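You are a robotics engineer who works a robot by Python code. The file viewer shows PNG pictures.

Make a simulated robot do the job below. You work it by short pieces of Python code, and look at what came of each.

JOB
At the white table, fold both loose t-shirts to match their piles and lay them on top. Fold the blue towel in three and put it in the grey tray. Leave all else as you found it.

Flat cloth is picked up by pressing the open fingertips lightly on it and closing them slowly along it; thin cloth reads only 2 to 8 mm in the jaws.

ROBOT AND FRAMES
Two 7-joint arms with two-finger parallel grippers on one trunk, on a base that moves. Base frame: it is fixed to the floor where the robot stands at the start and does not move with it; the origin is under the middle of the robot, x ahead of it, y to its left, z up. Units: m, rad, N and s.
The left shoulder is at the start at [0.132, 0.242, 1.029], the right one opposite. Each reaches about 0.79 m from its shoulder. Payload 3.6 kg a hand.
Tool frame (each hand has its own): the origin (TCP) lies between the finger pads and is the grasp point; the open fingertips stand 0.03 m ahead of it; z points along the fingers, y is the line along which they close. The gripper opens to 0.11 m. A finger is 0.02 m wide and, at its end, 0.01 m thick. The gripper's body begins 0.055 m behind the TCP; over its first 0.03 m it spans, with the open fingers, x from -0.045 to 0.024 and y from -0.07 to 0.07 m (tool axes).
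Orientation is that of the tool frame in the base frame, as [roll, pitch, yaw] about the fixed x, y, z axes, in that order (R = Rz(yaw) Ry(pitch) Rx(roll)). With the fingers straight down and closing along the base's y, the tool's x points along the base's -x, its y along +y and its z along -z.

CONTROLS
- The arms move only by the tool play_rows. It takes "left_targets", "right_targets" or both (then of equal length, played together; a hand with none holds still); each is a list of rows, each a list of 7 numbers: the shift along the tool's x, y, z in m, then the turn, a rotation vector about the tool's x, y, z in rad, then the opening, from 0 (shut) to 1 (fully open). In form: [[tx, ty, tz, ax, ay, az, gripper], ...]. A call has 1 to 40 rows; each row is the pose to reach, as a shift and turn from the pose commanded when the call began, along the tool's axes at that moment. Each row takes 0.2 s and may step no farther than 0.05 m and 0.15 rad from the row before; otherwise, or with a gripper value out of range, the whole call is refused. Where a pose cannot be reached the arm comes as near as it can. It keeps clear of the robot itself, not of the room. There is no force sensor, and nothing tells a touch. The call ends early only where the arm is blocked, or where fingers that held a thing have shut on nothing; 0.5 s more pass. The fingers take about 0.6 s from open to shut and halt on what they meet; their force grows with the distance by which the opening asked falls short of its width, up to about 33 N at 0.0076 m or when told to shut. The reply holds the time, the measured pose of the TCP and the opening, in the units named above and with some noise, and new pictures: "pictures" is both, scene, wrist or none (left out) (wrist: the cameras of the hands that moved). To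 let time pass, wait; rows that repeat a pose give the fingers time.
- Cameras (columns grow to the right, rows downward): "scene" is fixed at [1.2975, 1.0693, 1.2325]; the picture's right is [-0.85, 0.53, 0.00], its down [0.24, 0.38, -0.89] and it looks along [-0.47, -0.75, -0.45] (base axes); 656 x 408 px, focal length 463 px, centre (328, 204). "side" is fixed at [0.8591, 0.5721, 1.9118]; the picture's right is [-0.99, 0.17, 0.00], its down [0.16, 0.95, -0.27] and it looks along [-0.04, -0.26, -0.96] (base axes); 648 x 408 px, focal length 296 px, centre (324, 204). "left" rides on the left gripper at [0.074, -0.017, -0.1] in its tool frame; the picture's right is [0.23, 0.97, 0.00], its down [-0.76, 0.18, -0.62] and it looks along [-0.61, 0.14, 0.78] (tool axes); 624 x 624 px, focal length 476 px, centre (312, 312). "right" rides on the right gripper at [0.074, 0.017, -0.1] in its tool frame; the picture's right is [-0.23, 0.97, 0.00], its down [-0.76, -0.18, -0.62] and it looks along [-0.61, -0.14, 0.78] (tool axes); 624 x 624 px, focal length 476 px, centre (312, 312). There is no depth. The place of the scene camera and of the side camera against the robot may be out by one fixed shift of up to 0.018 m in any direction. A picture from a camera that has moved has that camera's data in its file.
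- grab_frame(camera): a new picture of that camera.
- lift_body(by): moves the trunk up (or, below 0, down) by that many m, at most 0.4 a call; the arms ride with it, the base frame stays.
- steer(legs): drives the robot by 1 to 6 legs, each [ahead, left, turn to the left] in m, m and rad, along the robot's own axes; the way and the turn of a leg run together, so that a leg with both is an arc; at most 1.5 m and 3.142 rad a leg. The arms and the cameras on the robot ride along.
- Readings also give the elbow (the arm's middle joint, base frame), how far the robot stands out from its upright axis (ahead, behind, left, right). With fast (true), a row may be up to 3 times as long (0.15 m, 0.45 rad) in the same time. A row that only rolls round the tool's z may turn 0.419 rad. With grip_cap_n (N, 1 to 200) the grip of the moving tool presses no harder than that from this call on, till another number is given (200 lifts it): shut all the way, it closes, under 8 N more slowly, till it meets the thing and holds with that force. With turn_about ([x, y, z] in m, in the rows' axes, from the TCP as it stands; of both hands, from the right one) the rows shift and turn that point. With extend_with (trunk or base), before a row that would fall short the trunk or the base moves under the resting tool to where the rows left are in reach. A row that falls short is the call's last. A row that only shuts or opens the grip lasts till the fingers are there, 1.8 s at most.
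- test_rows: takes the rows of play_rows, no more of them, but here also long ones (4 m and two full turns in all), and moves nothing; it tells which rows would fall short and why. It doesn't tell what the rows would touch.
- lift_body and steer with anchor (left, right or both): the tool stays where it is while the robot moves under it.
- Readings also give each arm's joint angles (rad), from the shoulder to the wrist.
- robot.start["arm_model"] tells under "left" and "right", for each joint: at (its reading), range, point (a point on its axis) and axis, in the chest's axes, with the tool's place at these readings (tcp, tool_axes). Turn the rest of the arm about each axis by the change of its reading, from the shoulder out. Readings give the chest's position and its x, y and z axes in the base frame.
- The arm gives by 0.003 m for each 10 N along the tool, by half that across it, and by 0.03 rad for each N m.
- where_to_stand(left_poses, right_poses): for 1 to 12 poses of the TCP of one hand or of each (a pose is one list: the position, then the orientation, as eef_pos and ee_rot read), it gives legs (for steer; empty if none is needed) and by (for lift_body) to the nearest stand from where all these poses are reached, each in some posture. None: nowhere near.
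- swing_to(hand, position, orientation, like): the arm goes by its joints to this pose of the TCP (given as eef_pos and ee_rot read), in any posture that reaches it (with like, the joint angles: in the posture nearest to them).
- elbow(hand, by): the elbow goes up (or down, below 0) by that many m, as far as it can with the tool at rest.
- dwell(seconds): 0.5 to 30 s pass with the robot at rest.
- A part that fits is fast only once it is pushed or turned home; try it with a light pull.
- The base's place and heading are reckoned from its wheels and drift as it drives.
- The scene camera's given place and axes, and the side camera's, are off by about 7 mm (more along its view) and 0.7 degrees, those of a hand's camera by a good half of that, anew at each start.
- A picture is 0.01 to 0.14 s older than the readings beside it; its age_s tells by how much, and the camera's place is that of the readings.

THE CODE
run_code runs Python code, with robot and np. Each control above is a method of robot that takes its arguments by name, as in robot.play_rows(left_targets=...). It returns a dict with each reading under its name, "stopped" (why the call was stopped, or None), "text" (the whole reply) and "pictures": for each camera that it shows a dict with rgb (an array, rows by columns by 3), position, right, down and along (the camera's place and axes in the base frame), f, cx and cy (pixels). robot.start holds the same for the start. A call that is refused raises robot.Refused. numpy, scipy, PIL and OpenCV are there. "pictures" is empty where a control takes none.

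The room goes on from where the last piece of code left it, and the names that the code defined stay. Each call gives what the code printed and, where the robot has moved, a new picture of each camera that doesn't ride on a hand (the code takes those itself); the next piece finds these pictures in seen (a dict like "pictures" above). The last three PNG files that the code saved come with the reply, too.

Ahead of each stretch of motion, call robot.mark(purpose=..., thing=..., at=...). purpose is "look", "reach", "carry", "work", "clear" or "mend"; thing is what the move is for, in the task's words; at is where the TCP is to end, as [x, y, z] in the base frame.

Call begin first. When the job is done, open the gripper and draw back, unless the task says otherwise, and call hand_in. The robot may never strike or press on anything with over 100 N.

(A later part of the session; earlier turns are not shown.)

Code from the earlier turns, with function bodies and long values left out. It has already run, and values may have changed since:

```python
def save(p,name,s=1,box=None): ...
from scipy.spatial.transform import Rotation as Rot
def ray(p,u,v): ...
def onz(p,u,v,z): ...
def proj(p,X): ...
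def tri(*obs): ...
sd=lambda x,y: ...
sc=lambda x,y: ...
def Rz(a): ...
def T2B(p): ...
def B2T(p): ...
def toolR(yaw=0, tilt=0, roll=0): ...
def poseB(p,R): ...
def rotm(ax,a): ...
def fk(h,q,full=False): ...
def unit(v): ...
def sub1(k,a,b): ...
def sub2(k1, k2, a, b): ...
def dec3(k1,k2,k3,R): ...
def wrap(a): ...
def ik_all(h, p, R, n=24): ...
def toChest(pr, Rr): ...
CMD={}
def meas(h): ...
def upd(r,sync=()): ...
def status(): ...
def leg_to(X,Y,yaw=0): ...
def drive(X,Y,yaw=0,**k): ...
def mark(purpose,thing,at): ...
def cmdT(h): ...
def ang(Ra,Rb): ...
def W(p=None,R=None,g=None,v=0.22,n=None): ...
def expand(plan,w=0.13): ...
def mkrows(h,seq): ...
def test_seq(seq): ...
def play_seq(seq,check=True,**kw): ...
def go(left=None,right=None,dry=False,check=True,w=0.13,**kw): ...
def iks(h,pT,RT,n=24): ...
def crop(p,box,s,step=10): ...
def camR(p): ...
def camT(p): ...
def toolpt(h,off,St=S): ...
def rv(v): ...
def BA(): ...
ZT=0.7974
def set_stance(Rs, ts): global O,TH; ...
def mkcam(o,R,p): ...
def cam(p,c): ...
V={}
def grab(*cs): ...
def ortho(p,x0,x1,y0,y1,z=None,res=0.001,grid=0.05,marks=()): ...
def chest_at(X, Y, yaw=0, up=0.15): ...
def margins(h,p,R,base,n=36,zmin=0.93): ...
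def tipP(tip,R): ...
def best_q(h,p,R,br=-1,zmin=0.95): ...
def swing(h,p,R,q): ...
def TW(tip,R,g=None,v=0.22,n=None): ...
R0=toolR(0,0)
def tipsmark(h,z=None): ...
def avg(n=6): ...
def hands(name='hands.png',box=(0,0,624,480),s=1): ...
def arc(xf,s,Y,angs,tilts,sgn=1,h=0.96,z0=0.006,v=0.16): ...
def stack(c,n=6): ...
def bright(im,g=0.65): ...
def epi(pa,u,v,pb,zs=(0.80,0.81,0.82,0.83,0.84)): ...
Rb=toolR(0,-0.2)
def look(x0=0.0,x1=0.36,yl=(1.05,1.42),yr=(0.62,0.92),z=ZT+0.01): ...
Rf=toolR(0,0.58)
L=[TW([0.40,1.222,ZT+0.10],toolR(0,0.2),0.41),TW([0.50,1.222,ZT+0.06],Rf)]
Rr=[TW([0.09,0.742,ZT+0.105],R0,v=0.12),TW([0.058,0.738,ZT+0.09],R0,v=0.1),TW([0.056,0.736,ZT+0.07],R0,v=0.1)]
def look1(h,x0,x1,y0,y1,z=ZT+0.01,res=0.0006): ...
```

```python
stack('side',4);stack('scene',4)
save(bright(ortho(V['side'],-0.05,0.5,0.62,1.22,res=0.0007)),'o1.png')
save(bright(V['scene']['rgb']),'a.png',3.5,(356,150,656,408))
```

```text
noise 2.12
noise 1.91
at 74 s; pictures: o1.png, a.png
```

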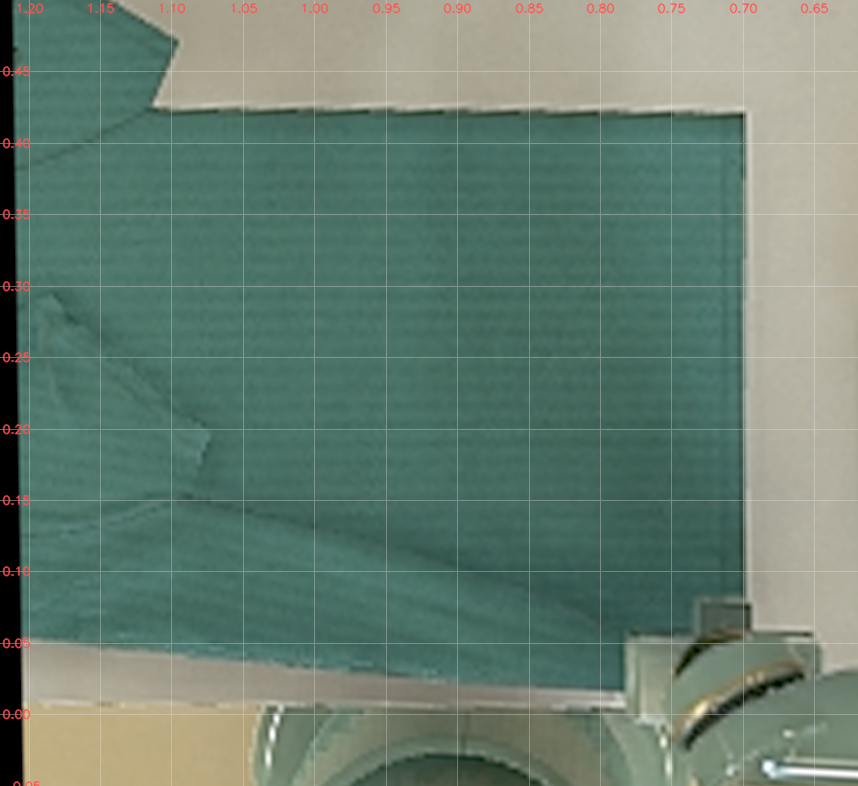

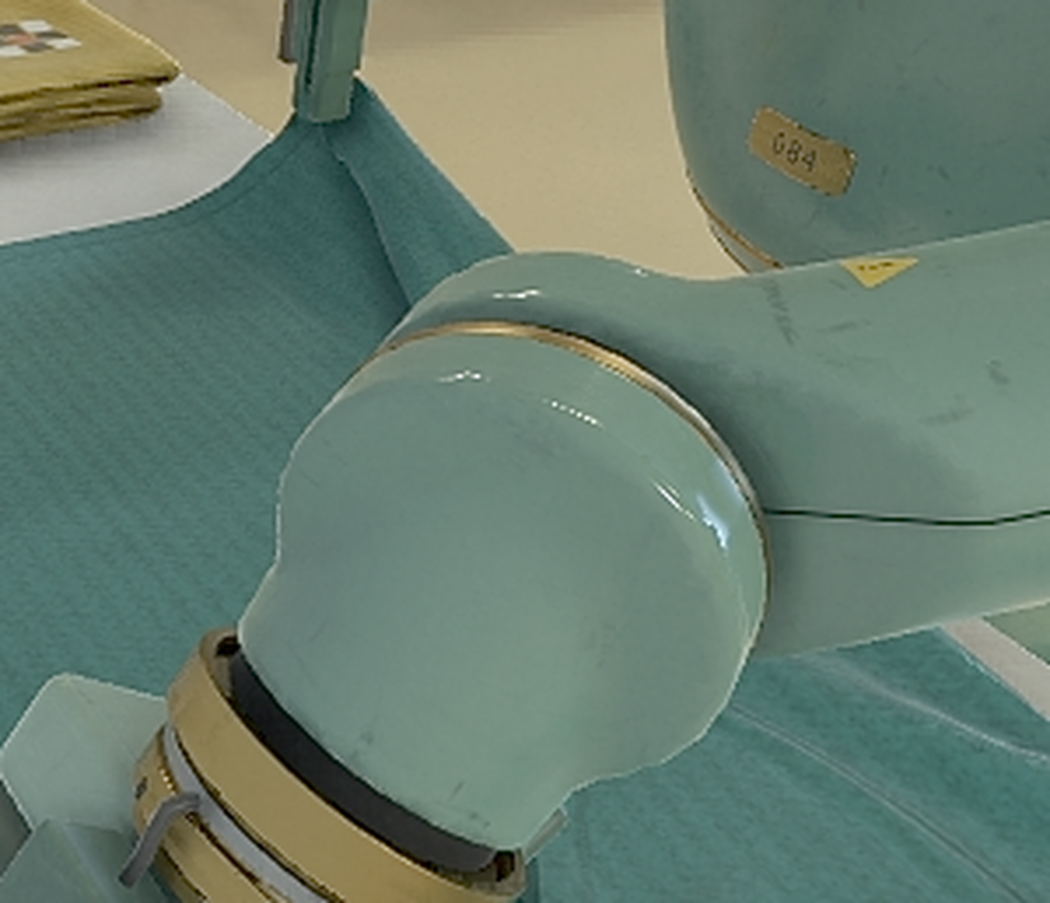

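```python
Rr=[TW([0.075,0.737,ZT+0.04],R0,v=0.1),TW([0.11,0.738,ZT+0.018],R0,v=0.1),TW([0.128,0.738,ZT+0.008],R0,v=0.08)]
mark('mend','green t-shirt',Rr[-1]['p'])
go(right=Rr);status()
look1('right',-0.02,0.26,0.64,0.92)
stack('side',2);save(bright(ortho(V['side'],-0.05,0.5,0.62,1.22,res=0.001)),'o1.png')
```

```text
left T [0.4827 1.2214 0.8821] err [-0.9 -0.4 -0.4] z [ 0.55  0.   -0.84] y [0. 1. 0.] gap 0.0451 q [ 1.55  0.73 -1.77  1.12  1.43 -0.88  0.95]
right T [0.1281 0.7382 0.8356] err [0.2 0.2 0.2] z [-0.  0. -1.] y [0. 1. 0.] gap 0.0043 q [ 1.25  0.73 -1.58  2.07  1.66 -1.76  1.81]
base T [-0.2316  0.9338] -0.109 chest [-0.1827  0.9256  1.1863] pitch 0.149 t 76.1
noise 2.12
at 76 s; pictures: scene, side, h_right.png, o1.png
```

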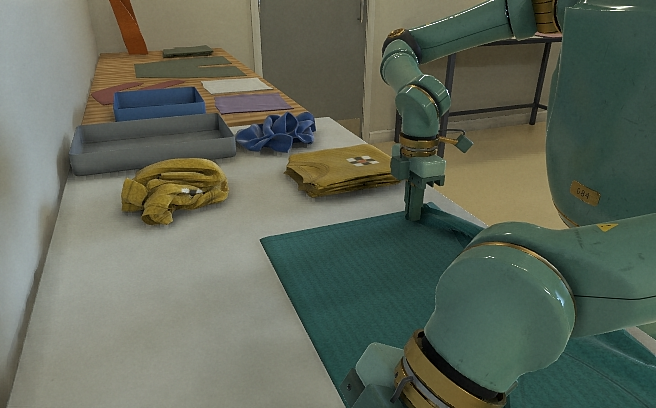

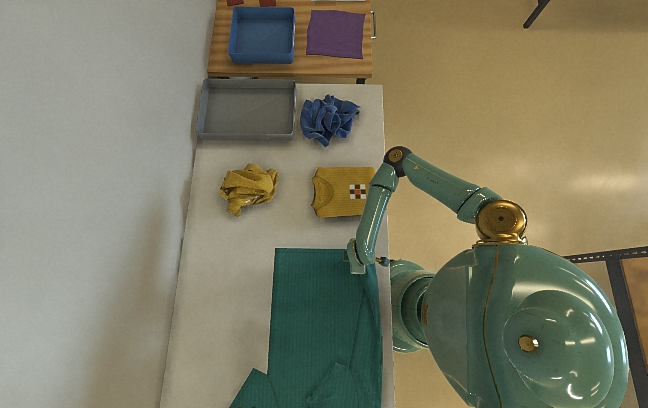

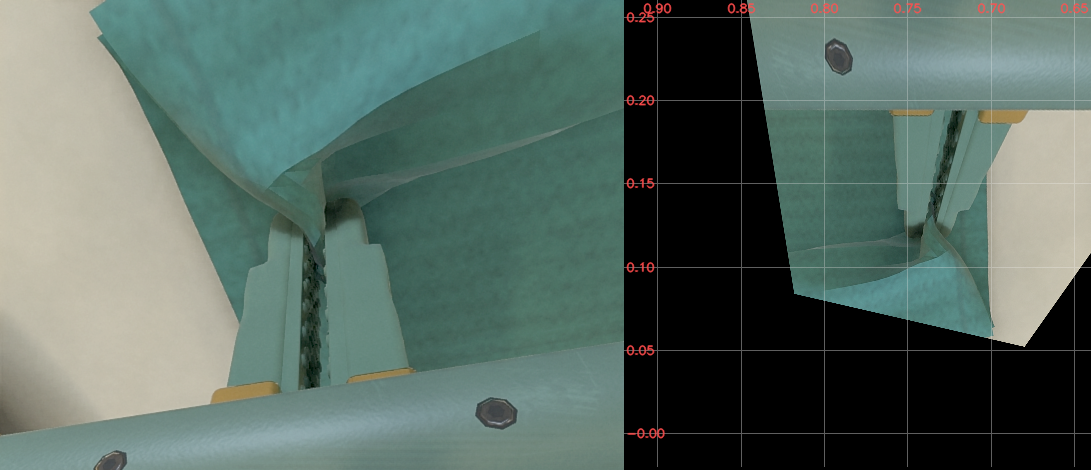

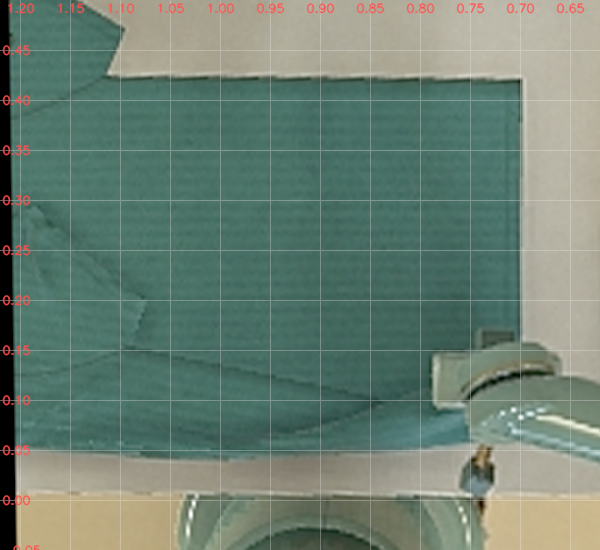

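```python
Rr=[TW([0.132,0.731,ZT+0.006],R0,0.42,n=4),TW([0.135,0.735,ZT+0.04],R0,0.5),TW([0.15,0.78,ZT+0.13],toolR(0,-0.4),0.7)]
mark('clear','green t-shirt',Rr[-1]['p'])
go(right=Rr);status()
look1('right',-0.02,0.26,0.64,1.0)
stack('scene',2);save(bright(V['scene']['rgb']),'a.png',3,(356,150,656,408))
```

```text
left T [0.4828 1.2212 0.882 ] err [-0.9 -0.6 -0.5] z [ 0.55  0.   -0.84] y [0. 1. 0.] gap 0.0451 q [ 1.55  0.73 -1.77  1.12  1.43 -0.88  0.95]
right T [0.1616 0.7803 0.9552] err [0.  0.3 0.2] z [-0.39  0.   -0.92] y [-0.  1.  0.] gap 0.0773 q [ 1.62  0.49 -1.6   1.71  2.52 -2.06  1.82]
base T [-0.2316  0.9338] -0.109 chest [-0.1827  0.9254  1.1865] pitch 0.149 t 78.4
noise 1.9
at 78 s; pictures: scene, side, h_right.png, a.png
```

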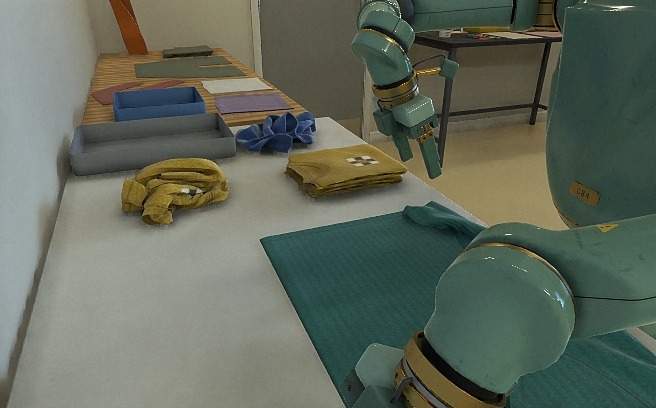

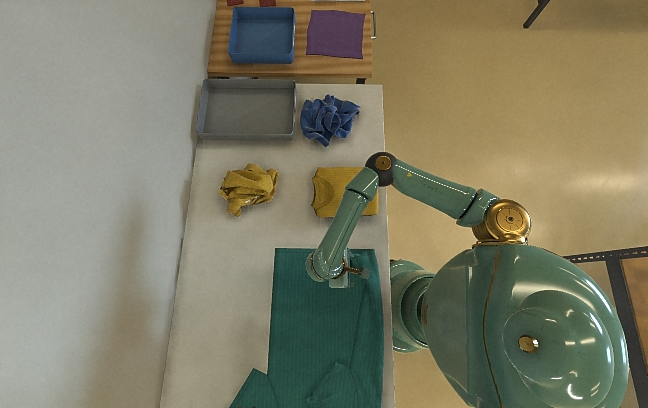

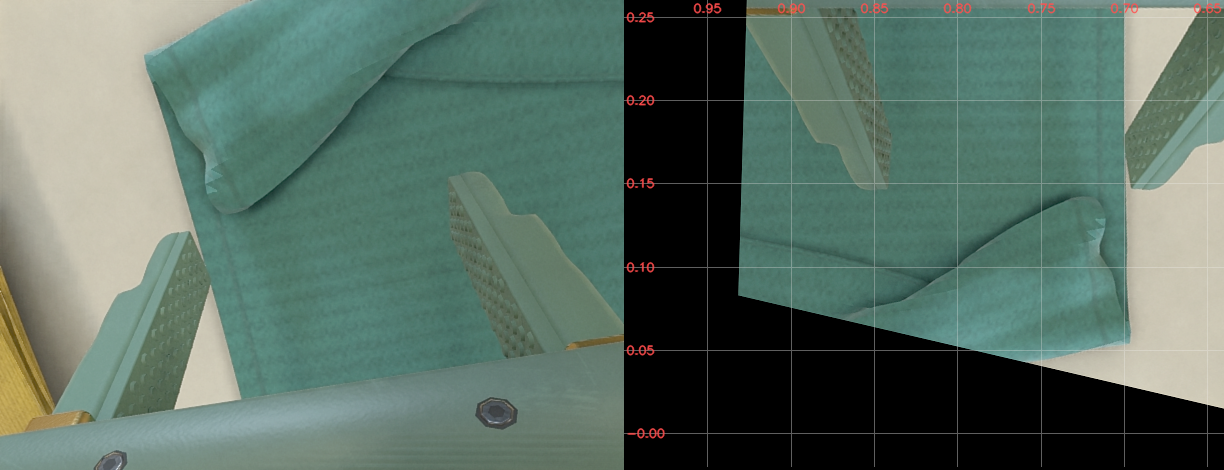

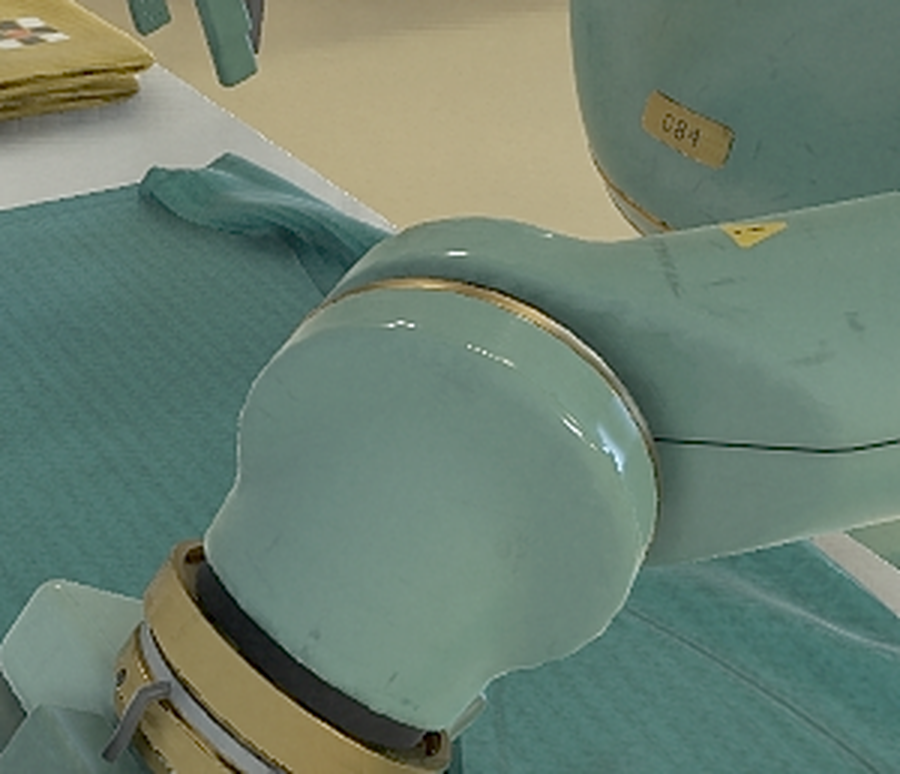

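```python
Rr=[TW([0.091,0.872,ZT+0.035],R0,0.2),TW([0.091,0.872,ZT+0.005],R0,v=0.06)]
mark('mend','green t-shirt',tipP([0.14,0.865,ZT+0.005],R0))
go(right=Rr);status()
grab('right');a=bright(V['right']['rgb'][:470])
go(right=[TW([0.135,0.866,ZT+0.005],R0,v=0.05)]);status()
grab('right');save(np.hstack([a,bright(V['right']['rgb'][:470])]),'hands.png')
stack('side',2);save(bright(ortho(V['side'],-0.05,0.5,0.62,1.22,res=0.001)),'o1.png')
```

```text
left T [0.4827 1.2215 0.8821] err [-0.9 -0.3 -0.4] z [ 0.55 -0.   -0.84] y [ 0.  1. -0.] gap 0.0451 q [ 1.55  0.74 -1.77  1.12  1.43 -0.88  0.95]
right T [0.0908 0.8717 0.8323] err [-0.3 -0.3 -0.1] z [ 0.  0. -1.] y [0. 1. 0.] gap 0.0222 q [ 1.31  0.32 -1.72  2.    1.66 -1.8   2.19]
base T [-0.2316  0.9338] -0.109 chest [-0.1826  0.9256  1.186 ] pitch 0.149 t 80.1
left T [0.4828 1.2215 0.882 ] err [-0.8 -0.3 -0.5] z [ 0.55 -0.   -0.84] y [ 0.  1. -0.] gap 0.0451 q [ 1.55  0.74 -1.77  1.12  1.43 -0.88  0.95]
right T [0.1347 0.866  0.8326] err [-0.3  0.   0.2] z [-0.  0. -1.] y [0. 1. 0.] gap 0.0222 q [ 1.33  0.32 -1.68  1.87  1.7  -1.77  2.04]
base T [-0.2316  0.9338] -0.109 chest [-0.1826  0.9257  1.186 ] pitch 0.149 t 81.7
noise 2.12
at 82 s; pictures: scene, side, hands.png, o1.png
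```

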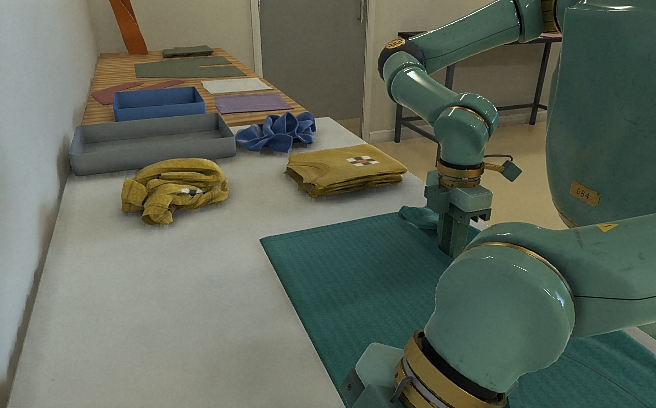

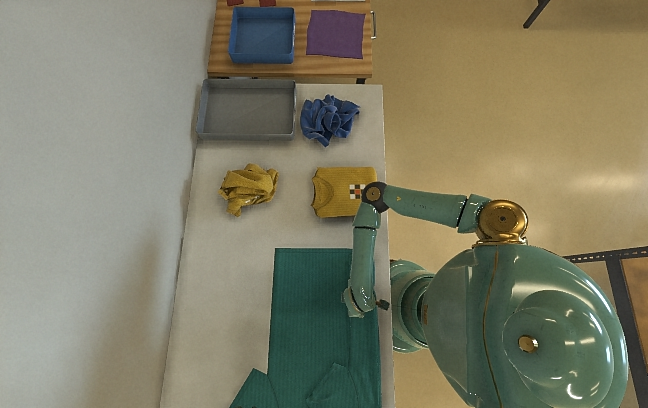

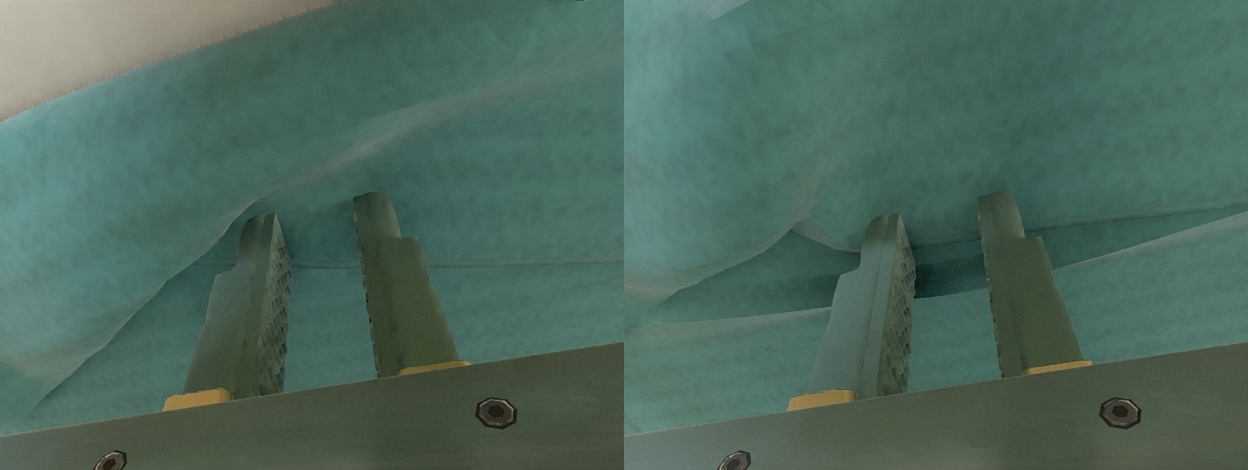

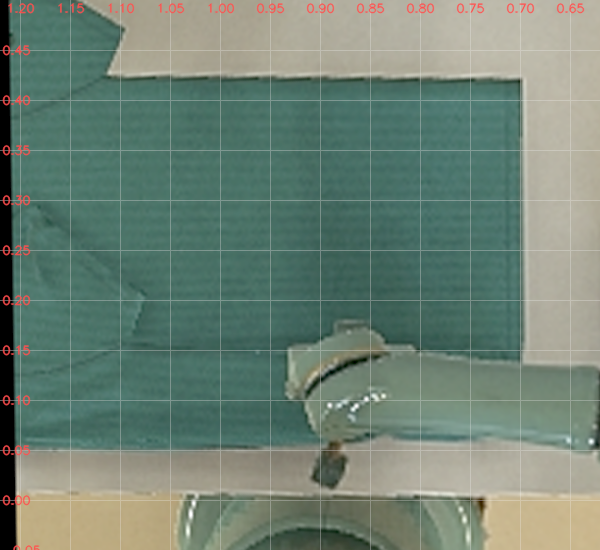

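```python
mark('mend','green t-shirt',tipP([0.115,0.866,ZT+0.005],R0))
go(right=[TW([0.115,0.866,ZT+0.005],R0,v=0.05)]);status()
grab('right');a=bright(V['right']['rgb'][:470])
mark('reach','green t-shirt',tipP([0.2,0.8,ZT+0.14],toolR(0,-0.4)))
go(right=[TW([0.118,0.866,ZT+0.035],R0,v=0.1),TW([0.2,0.80,ZT+0.14],toolR(0,-0.4),0.6)]);status()
grab('right');save(np.hstack([a,bright(V['right']['rgb'][:470])]),'hands.png')
stack('side',2);save(bright(ortho(V['side'],-0.05,0.5,0.62,1.22,res=0.001)),'o1.png')
```

```text
left T [0.4828 1.2215 0.8819] err [-0.8 -0.3 -0.6] z [ 0.55 -0.   -0.84] y [ 0.  1. -0.] gap 0.0451 q [ 1.55  0.74 -1.77  1.12  1.43 -0.88  0.95]
right T [0.115  0.8659 0.8327] err [-0.1 -0.1  0.3] z [ 0.  0. -1.] y [0. 1. 0.] gap 0.0222 q [ 1.33  0.33 -1.7   1.94  1.68 -1.78  2.1 ]
base T [-0.2316  0.9338] -0.109 chest [-0.1825  0.9256  1.186 ] pitch 0.149 t 82.8
left T [0.4828 1.2216 0.8819] err [-0.8 -0.2 -0.6] z [ 0.55 -0.   -0.84] y [ 0.  1. -0.] gap 0.0451 q [ 1.55  0.73 -1.77  1.12  1.43 -0.88  0.95]
right T [0.2118 0.8008 0.9653] err [0.3 0.8 0.3] z [-0.39  0.01 -0.92] y [0.   1.   0.01] gap 0.0662 q [ 1.65  0.35 -1.61  1.44  2.59 -2.12  1.74]
base T [-0.2316  0.9338] -0.109 chest [-0.1828  0.9259  1.1864] pitch 0.149 t 84.4
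noise 2.12
at 84 s; pictures: scene, side, hands.png, o1.png
```

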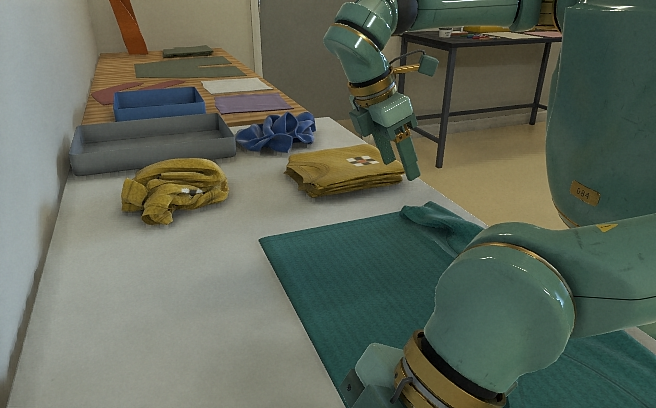

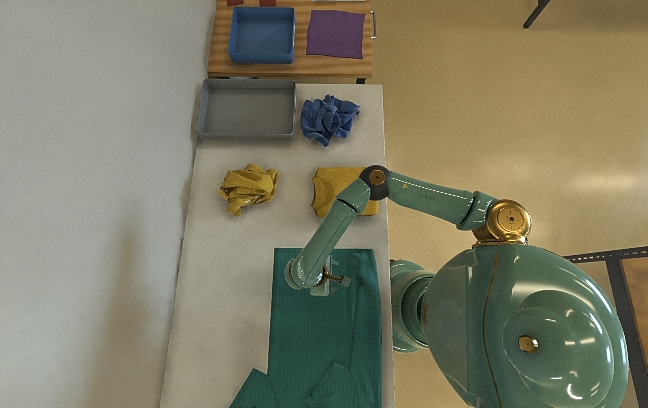

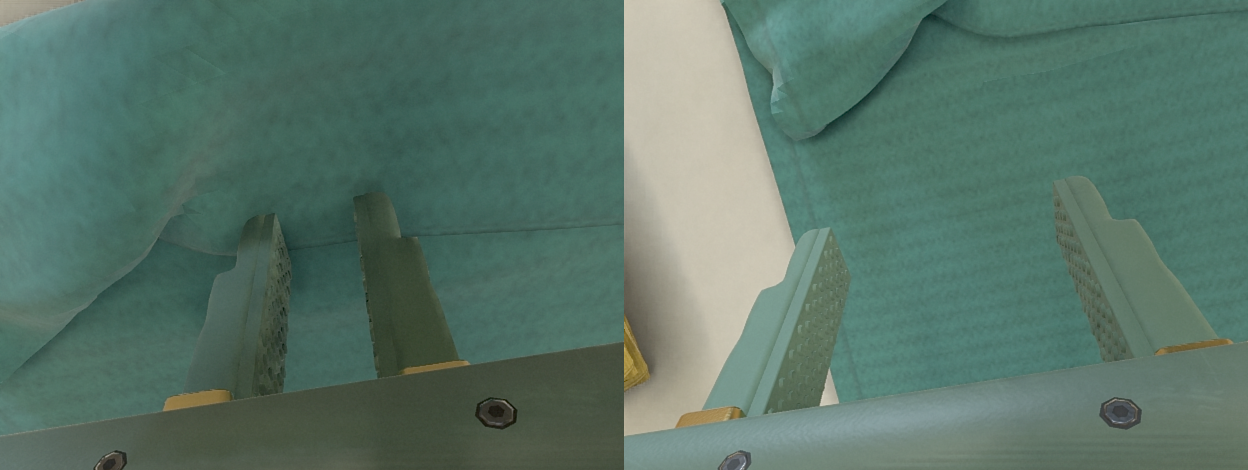

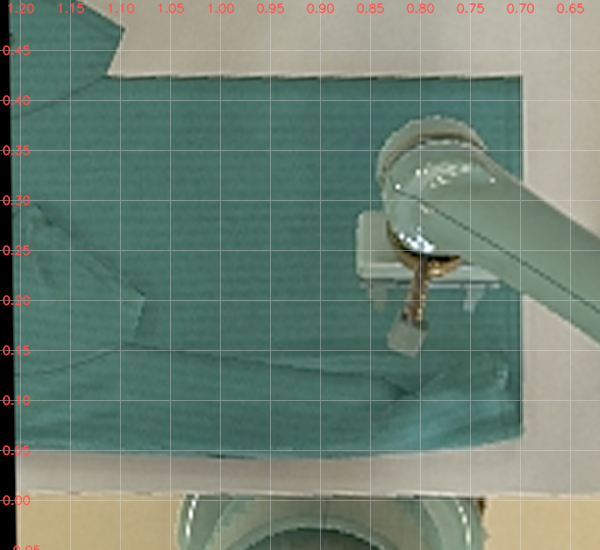

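```python
def toolX(tilt=0,sg=1,yaw=0,lean=0):
    # closing along X; tilt>0 leans the fingers toward +X; lean>0 leans them toward the side the camera looks to
    return Rz(yaw)@Rot.from_euler('y',-tilt).as_matrix()@toolR(sg*np.pi/2,lean)
for X in(0.398,0.385,0.37):
    go(right=[TW([0.34,0.72,ZT+0.06],toolX(0)),TW([X,0.72,ZT],toolX(0))],dry=True)
go(left=[TW([0.53,1.225,ZT],toolR(0,0.55))],dry=True)
go(left=[TW([0.53,1.225,ZT],toolR(0,0.45))],dry=True)
print(onz(V['side'],426,310,1.05),onz(V['side'],426,310,0.95))
```

```text
15 rows; right hand would fall short: row 15 (row 15: the arm is stretched; short by 0.008 m and 0.0 rad; the last pose is in reach with the trunk moved by -0.1 m; with extend_with the robot looks for a place from which the rows are in reach)
15 rows; every row is in reach
15 rows; every row is in reach
2 rows; every row is in reach
2 rows; every row is in reach
[-0.0343  0.8881  1.05  ] [-0.0663  0.8954  0.95  ]
at 84 s; pictures: scene, side
```

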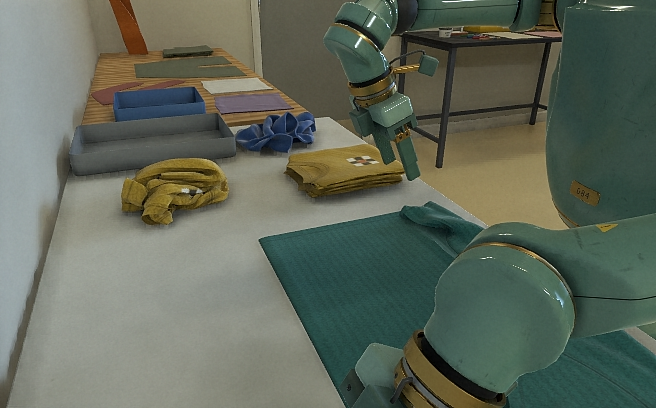

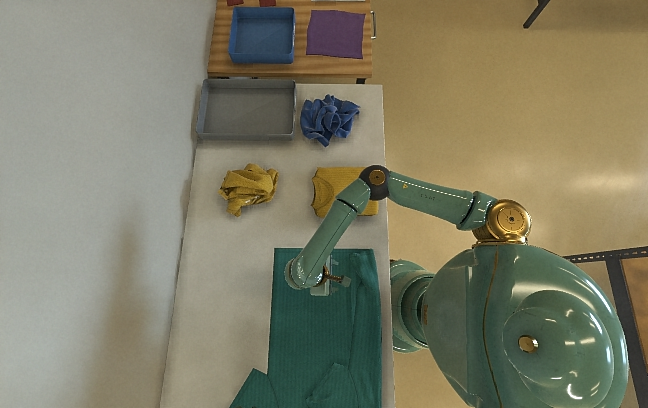

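```python
Rr=[TW([0.33,0.73,ZT+0.08],toolX(0),0.32),TW([0.385,0.718,ZT+0.035],toolX(0))]
L=[W(),TW([0.522,1.226,ZT+0.03],toolR(0,0.45))]
mark('reach','green t-shirt',tipP([0.389,0.718,ZT],toolX(0)))
go(left=L,right=Rr);status()
grab('left','right')
save(np.hstack([bright(ortho(V['left'],0.42,0.64,1.1,1.36,res=0.0005,marks=tipsmark('left'))),bright(ortho(V['right'],0.28,0.5,0.64,0.88,res=0.0005,marks=tipsmark('right')))]),'o1.png')
```

```text
left T [0.5082 1.2261 0.8544] err [-0.7  0.3 -0. ] z [ 0.43 -0.01 -0.9 ] y [ 0.    1.   -0.01] gap 0.0451 q [ 1.47  0.5  -1.66  0.62  1.75 -0.98  0.55]
right T [0.3848 0.7185 0.8631] err [-0.1  0.5  0.7] z [-0.  0. -1.] y [-1.  0.  0.] gap 0.0342 q [ 1.32  0.09 -0.95  0.63  1.48 -1.89 -0.65]
base T [-0.2316  0.9338] -0.109 chest [-0.1826  0.9257  1.1859] pitch 0.149 t 87.9
Traceback (most recent call last):
  File "code41", line 7, in <module>
    save(np.hstack([bright(ortho(V['left'],0.42,0.64,1.1,1.36,res=0.0005,marks=tipsmark('left'))),bright(ortho(V['right'],0.28,0.5,0.64,0.88,res=0.0005,marks=tipsmark('right')))]),'o1.png')
         ~~~~~~~~~^^^^^^^^^^^^^^^^^^^^^^^^^^^^^^^^^^^^^^^^^^^^^^^^^^^^^^^^^^^^^^^^^^^^^^^^^^^^^^^^^^^^^^^^^^^^^^^^^^^^^^^^^^^^^^^^^^^^^^^^^^^^^^^^^^^^^^^^^^^^^^^^^^^^^^^^^^^^^^^^^
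ValueError: all the input array dimensions except for the concatenation axis must match exactly, but along dimension 0, the array at index 0 has size 441 and the array at index 1 has size 440
at 88 s; pictures: scene, side
```

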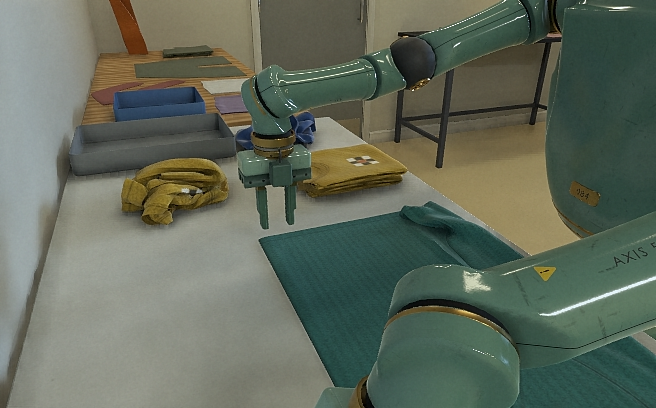

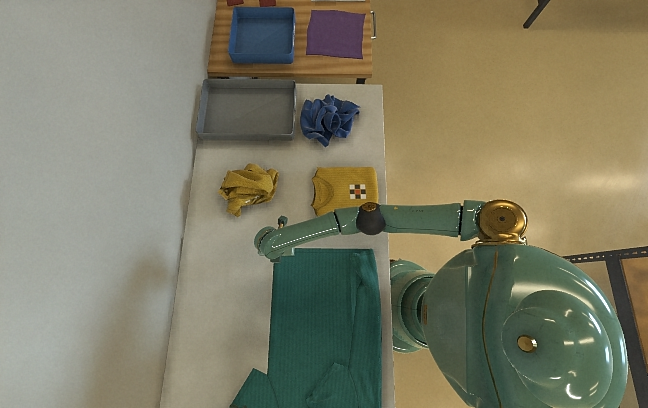

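```python
def hs(*ims):
    H=max(m.shape[0] for m in ims);return np.hstack([np.pad(m,((0,H-m.shape[0]),(0,4),(0,0))) for m in ims])
def aim(w=0.11,z=ZT+0.004,hh=('left','right'),name='o1.png',res=0.0005):
    grab(*hh);ims=[]
    for h in hh:
        p,R=cmdT(h);t=p+0.03*R[:,2]
        ims.append(bright(ortho(V[h],t[0]-w,t[0]+w,t[1]-w*1.15,t[1]+w*1.15,z=z,res=res,marks=tipsmark(h)),0.75))
    save(hs(*ims),name)
aim()
```

```text
at 88 s; pictures: o1.png
```

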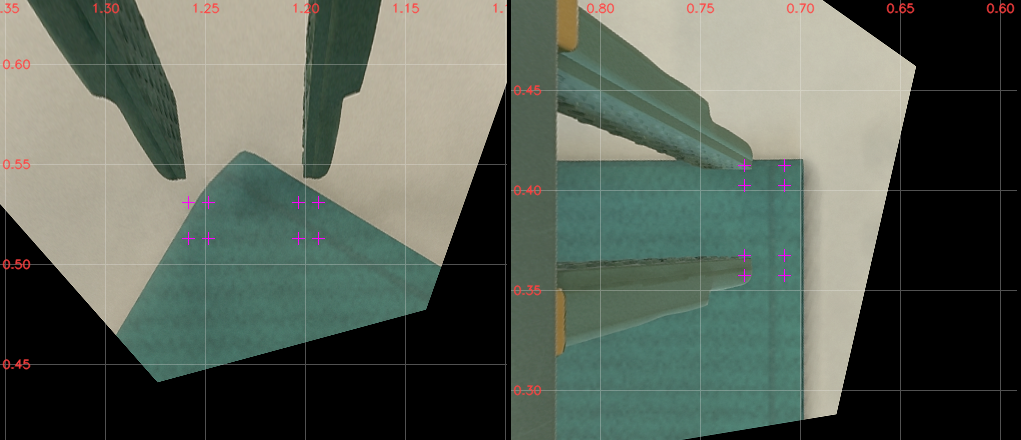

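```python
def errz(h): return (meas(h)[0]-CMD[h][0])[2]*1000
def settle(hh,want=2.0,maxd=0.012):
    # lowers each hand until its give shows a light press
    tot={h:0 for h in hh}
    for it in range(5):
        d={h:(0 if errz(h)>want-0.8 else max(0.0015,(want+0.7-errz(h))/1000)) for h in hh}
        d={h:(x if tot[h]+x<=maxd else 0) for h,x in d.items()}
        if not any(d.values()): break
        go(**{h:[W(cmdT(h)[0]-[0,0,d[h]])] for h in hh if d[h]},check=False)
        for h in hh: tot[h]+=d[h]
    print('press',{h:(round(errz(h),1),'tip z',round((B2T(meas(h)[0])+0.03*cmdT(h)[1][:,2])[2]-ZT,4)) for h in hh})
mark('reach','green t-shirt',tipP([0.388,0.717,ZT],toolX(0)))
go(left=[TW([0.531,1.226,ZT+0.016],toolR(0,0.45),0.37),TW([0.531,1.226,ZT+0.006],toolR(0,0.45),v=0.04)],right=[TW([0.387,0.717,ZT+0.012],toolX(0)),TW([0.387,0.717,ZT-0.001],toolX(0),v=0.04)]);status()
settle(('left','right'))
pl=cmdT('left')[0];pr=cmdT('right')[0]
go(left=[W(pl+[0,0.001,0],g=0,n=6),W(pl+[0,0.001,0.001])],right=[W(pr+[-0.013,0,0],g=0,n=6),W(pr+[-0.013,0,0.001])]);status()
hands(box=(120,90,500,400),s=2)
```

```text
left T [0.5159 1.225  0.8327] err [-2.2 -0.6  2.3] z [ 0.44  0.   -0.9 ] y [0. 1. 0.] gap 0.041 q [ 1.36  0.26 -0.89  0.18  1.23 -1.02  0.23]
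right T [0.3869 0.7169 0.8291] err [-0.1 -0.1  2.7] z [ 0. -0. -1.] y [-1.  0. -0.] gap 0.0341 q [ 1.32  0.01 -0.97  0.42  1.4  -1.72 -0.81]
base T [-0.2316  0.9338] -0.109 chest [-0.1835  0.9255  1.1861] pitch 0.148 t 90.1
press {'left': (np.float64(2.3), 'tip z', np.float64(0.0083)), 'right': (np.float64(2.7), 'tip z', np.float64(0.0017))}
left T [0.5159 1.2252 0.8327] err [-2.4 -1.4  1.3] z [ 0.43 -0.   -0.9 ] y [ 0.  1. -0.] gap 0.0034 q [ 1.34  0.28 -0.83  0.21  1.18 -1.03  0.25]
right T [0.375  0.7173 0.8289] err [1.1 0.1 1.5] z [-0. -0. -1.] y [-1. -0.  0.] gap 0.0058 q [ 1.26  0.1  -0.97  0.64  1.44 -1.81 -0.68]
base T [-0.2316  0.9338] -0.109 chest [-0.1832  0.9252  1.186 ] pitch 0.149 t 91.5
at 92 s; pictures: scene, side, hands.png
```

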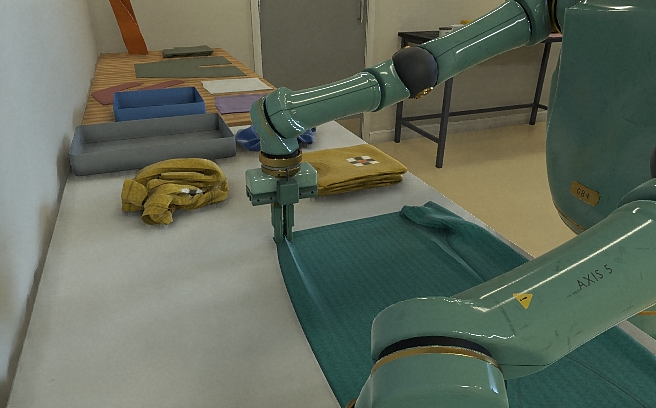

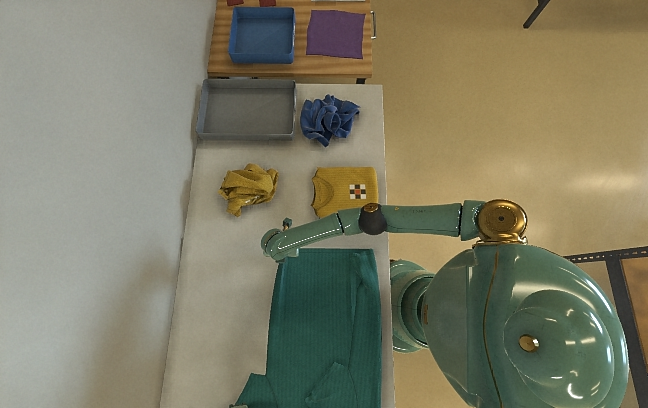

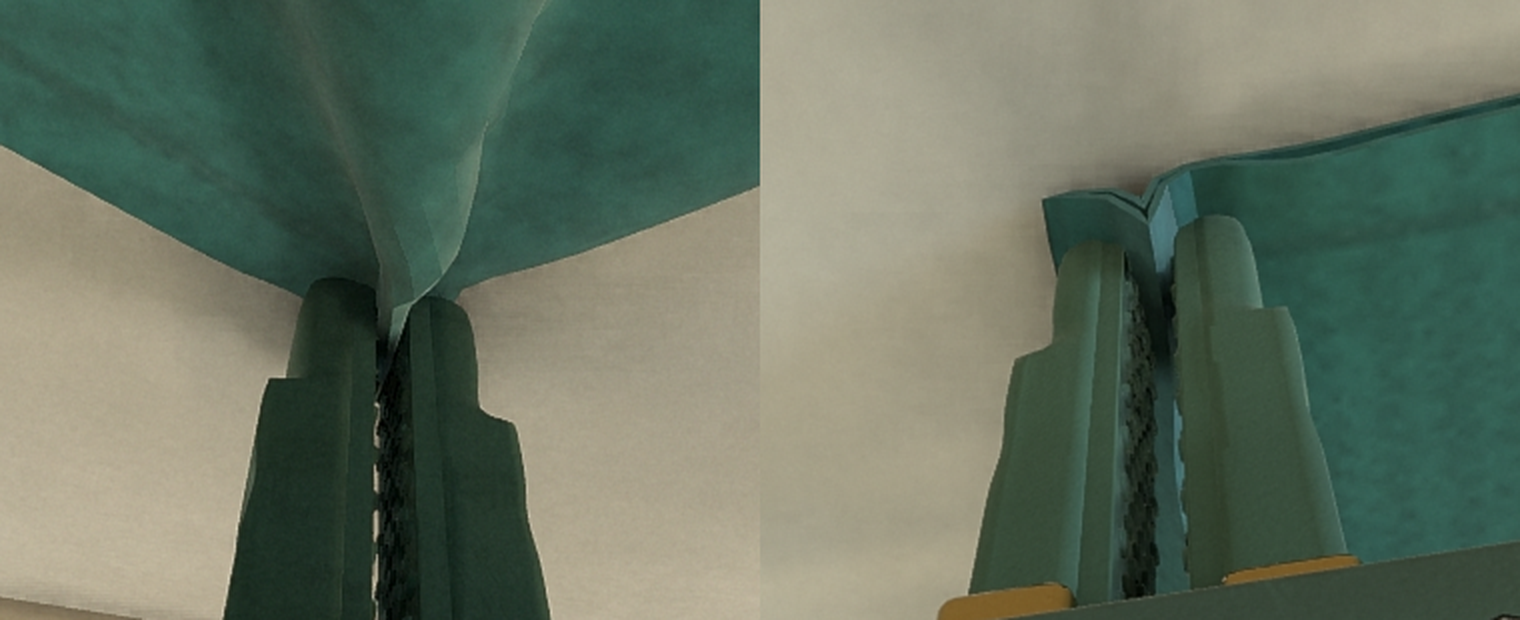

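```python
def PL(X,h,t,Y=1.226,v=0.14): return TW([X,Y,ZT+h+0.004],toolR(0,t),v=v)
def PR(X,h,t,Y=0.717): return TW([X,Y,ZT+h],toolX(t))
L=[PL(0.51,0.035,0.5),PL(0.465,0.08,0.55),PL(0.41,0.125,0.62),PL(0.36,0.155,0.7),PL(0.315,0.135,0.7),PL(0.265,0.09,0.62)]
Rr=[PR(0.371,0.012,0.05),PR(0.360,0.026,0.15),PR(0.343,0.038,0.28),PR(0.323,0.046,0.4),PR(0.305,0.042,0.5),PR(0.29,0.034,0.58)]
mark('work','green t-shirt',L[-1]['p'])
go(left=L,right=Rr);status();hands()
stack('side',2);save(bright(ortho(V['side'],-0.05,0.5,0.62,1.22,res=0.001)),'o1.png')
```

```text
left T [0.247  1.226  0.9159] err [-0.5  0.1  0.1] z [ 0.58 -0.   -0.81] y [ 0.  1. -0.] gap 0.0034 q [ 0.56  1.28 -0.72  2.28  1.05 -1.42  1.5 ]
right T [0.2733 0.7174 0.8572] err [-0.2  0.4  0.7] z [ 0.55 -0.   -0.84] y [-0.84 -0.   -0.55] gap 0.0054 q [ 0.83  0.62 -1.    1.91  0.95 -1.66 -0.16]
base T [-0.2316  0.9338] -0.109 chest [-0.1825  0.9256  1.1864] pitch 0.149 t 95.2
noise 2.12
at 96 s; pictures: scene, side, hands.png, o1.png
```

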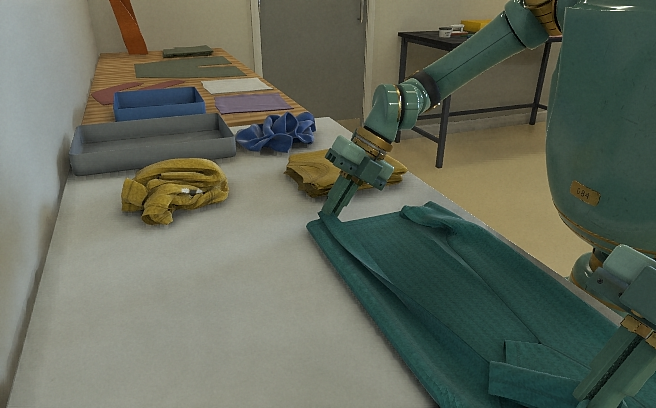

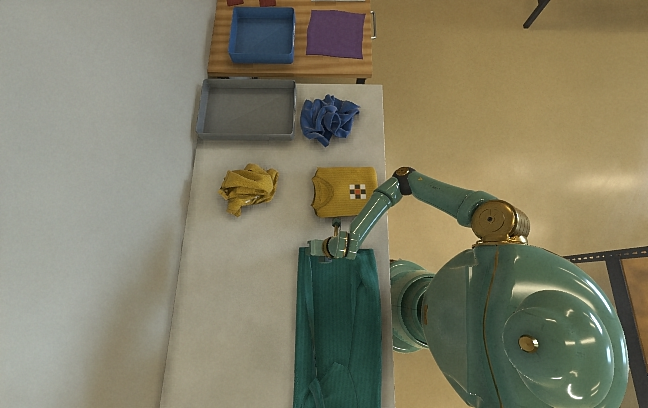

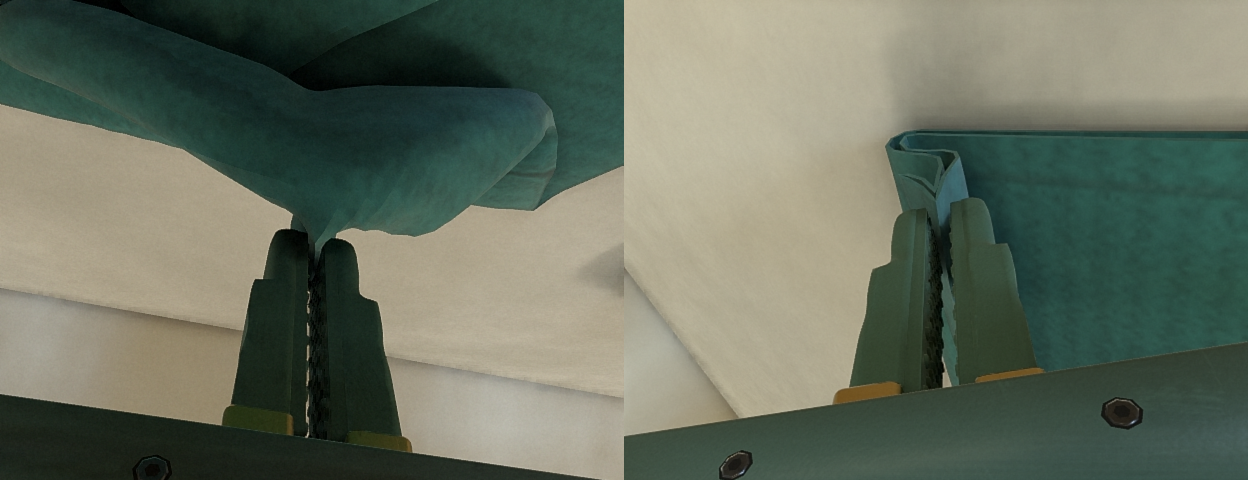

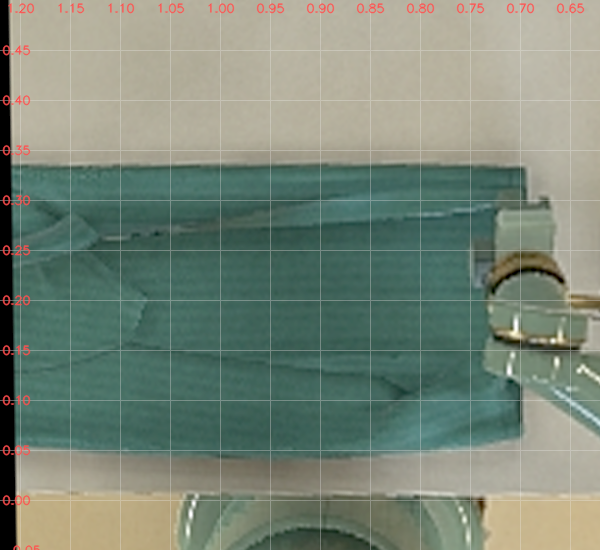

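```python
L=[PL(0.225,0.06,0.55),PL(0.19,0.04,0.5)]
Rr=[PR(0.275,0.026,0.6),PR(0.262,0.018,0.6)]
mark('work','green t-shirt',L[-1]['p'])
go(left=L,right=Rr);status()
grab('right');a=bright(V['right']['rgb'][:470])
L=[TW([0.185,1.226,ZT+0.046],toolR(0,0.45),0.4,n=3),TW([0.185,1.215,ZT+0.085],toolR(0,0.1),0.52),TW([0.22,1.20,ZT+0.11],toolR(0,-0.25),0.6),W()]
Rr=[TW([0.252,0.717,ZT+0.02],toolX(0.4),0.25,n=3),TW([0.247,0.717,ZT+0.011],toolX(0.0),0.25,v=0.05),TW([0.205,0.717,ZT+0.0105],toolX(0),v=0.06),TW([0.20,0.72,ZT+0.07],toolX(0),0.5)]
mark('work','green t-shirt',Rr[2]['p'])
go(left=L,right=Rr);status()
grab('left','right');save(hs(a,bright(V['right']['rgb'][:470])),'hands.png')
look1('left',0.05,0.38,1.04,1.42,z=ZT+0.014)
```

```text
left T [0.1746 1.2259 0.8674] err [-1.1  0.1 -0.3] z [ 0.48  0.   -0.88] y [0. 1. 0.] gap 0.0034 q [ 0.39  1.38 -0.79  2.4   0.93 -1.36  1.62]
right T [0.2452 0.7173 0.8405] err [0.2 0.3 0.3] z [ 0.57  0.   -0.82] y [-0.82  0.   -0.57] gap 0.0054 q [ 0.75  0.66 -1.02  1.99  0.85 -1.62 -0.11]
base T [-0.2316  0.9338] -0.109 chest [-0.1828  0.9256  1.1864] pitch 0.149 t 97.5
left T [0.2275 1.2002 0.9366] err [0.1 0.2 0.1] z [-0.25  0.   -0.97] y [ 0.  1. -0.] gap 0.0662 q [ 1.16  0.98 -1.03  1.8   2.37 -2.37  1.74]
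right T [0.1997 0.7204 0.8976] err [-0.2  0.4  0.2] z [ 0. -0. -1.] y [-1.  0. -0.] gap 0.0551 q [ 1.12  0.64 -1.12  1.88  1.91 -2.2   0.2 ]
base T [-0.2316  0.9338] -0.109 chest [-0.1826  0.9256  1.1864] pitch 0.149 t 100.8
at 101 s; pictures: scene, side, hands.png, h_left.png
```

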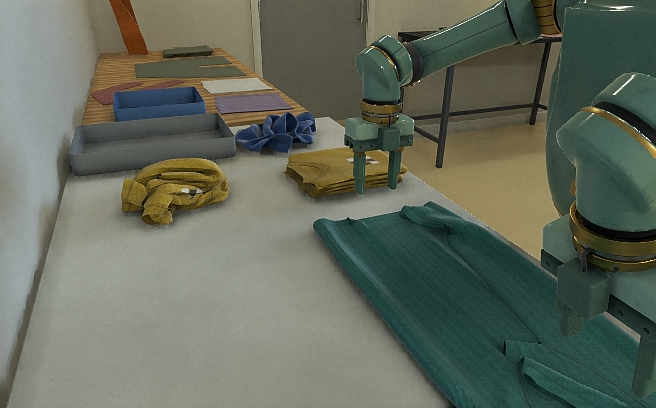

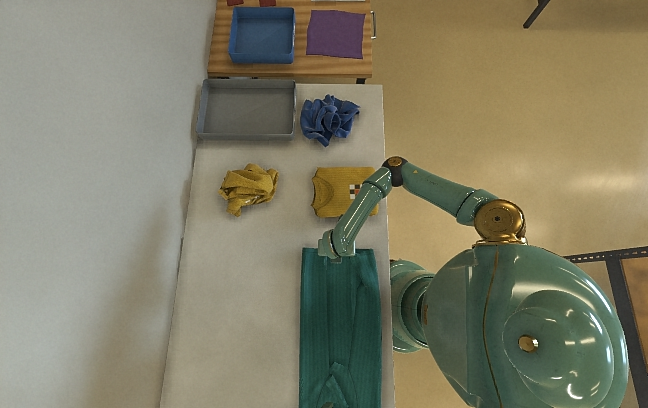

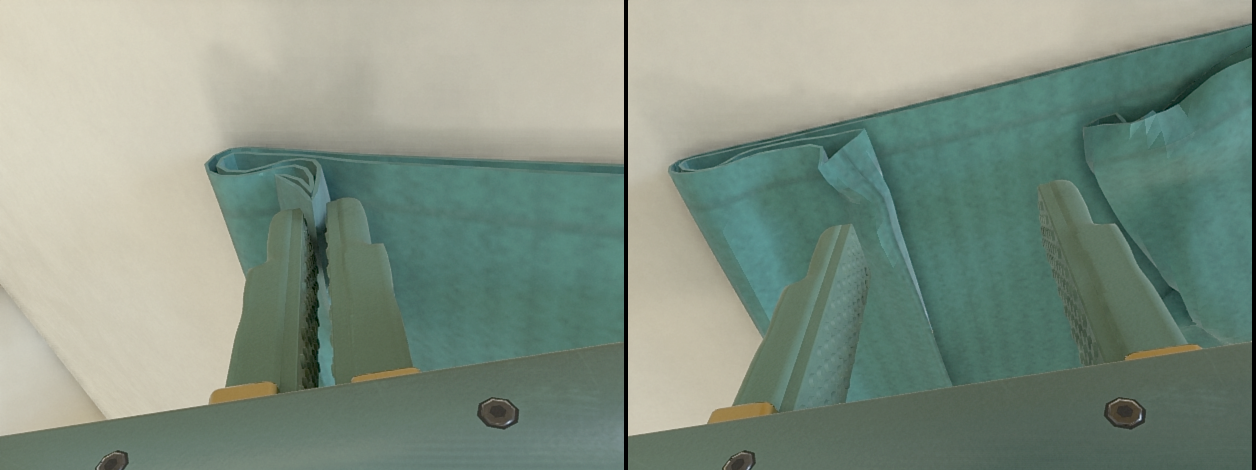

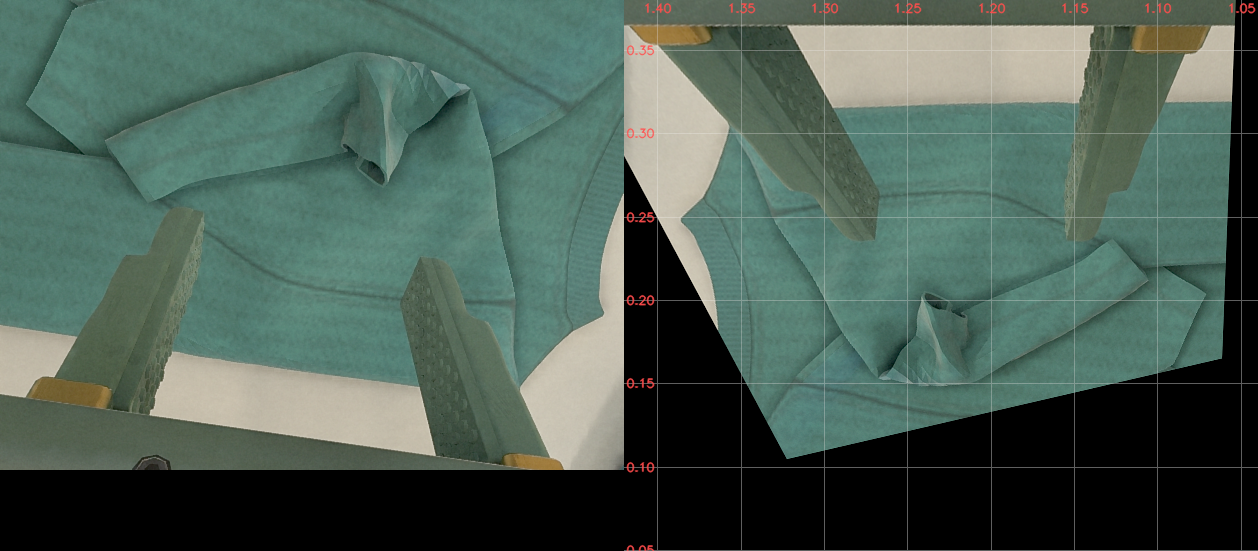

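```python
Rb=toolR(0,0.05)
L=[TW([0.245,1.193,ZT+0.045],Rb,0.54),TW([0.243,1.193,ZT+0.018],Rb,v=0.08),TW([0.115,1.193,ZT+0.018],R0,v=0.08),TW([0.11,1.2,ZT+0.05],toolR(0,-0.05)),TW([0.2,1.21,ZT+0.15],toolR(0,-0.4),0.7)]
Rr=[W(),W(),TW([0.16,0.72,ZT+0.10],toolR(0.8,0),0.45),W(),TW([0.14,0.72,ZT+0.12],toolR(0.3,0),0.45)]
mark('work','green t-shirt',L[2]['p'])
go(left=L,right=Rr);status()
look1('left',0.0,0.38,1.0,1.44,z=ZT+0.012)
stack('side',2);save(bright(ortho(V['side'],-0.05,0.45,0.62,1.22,z=ZT+0.008,res=0.001)),'o1.png')
```

```text
left T [0.2119 1.2099 0.9746] err [ 0.2 -0.1 -0.4] z [-0.39  0.   -0.92] y [-0.  1.  0.] gap 0.0774 q [ 1.37  1.02 -1.21  1.76  2.7  -2.52  1.87]
right T [0.1401 0.7197 0.9471] err [ 0.1 -0.3 -0.3] z [-0. -0. -1.] y [-0.29  0.96 -0.  ] gap 0.0491 q [ 1.38  0.79 -1.34  2.17  2.08 -2.09  1.65]
base T [-0.2316  0.9338] -0.109 chest [-0.1824  0.9255  1.1858] pitch 0.149 t 104.9
noise 2.11
at 105 s; pictures: scene, side, h_left.png, o1.png
```

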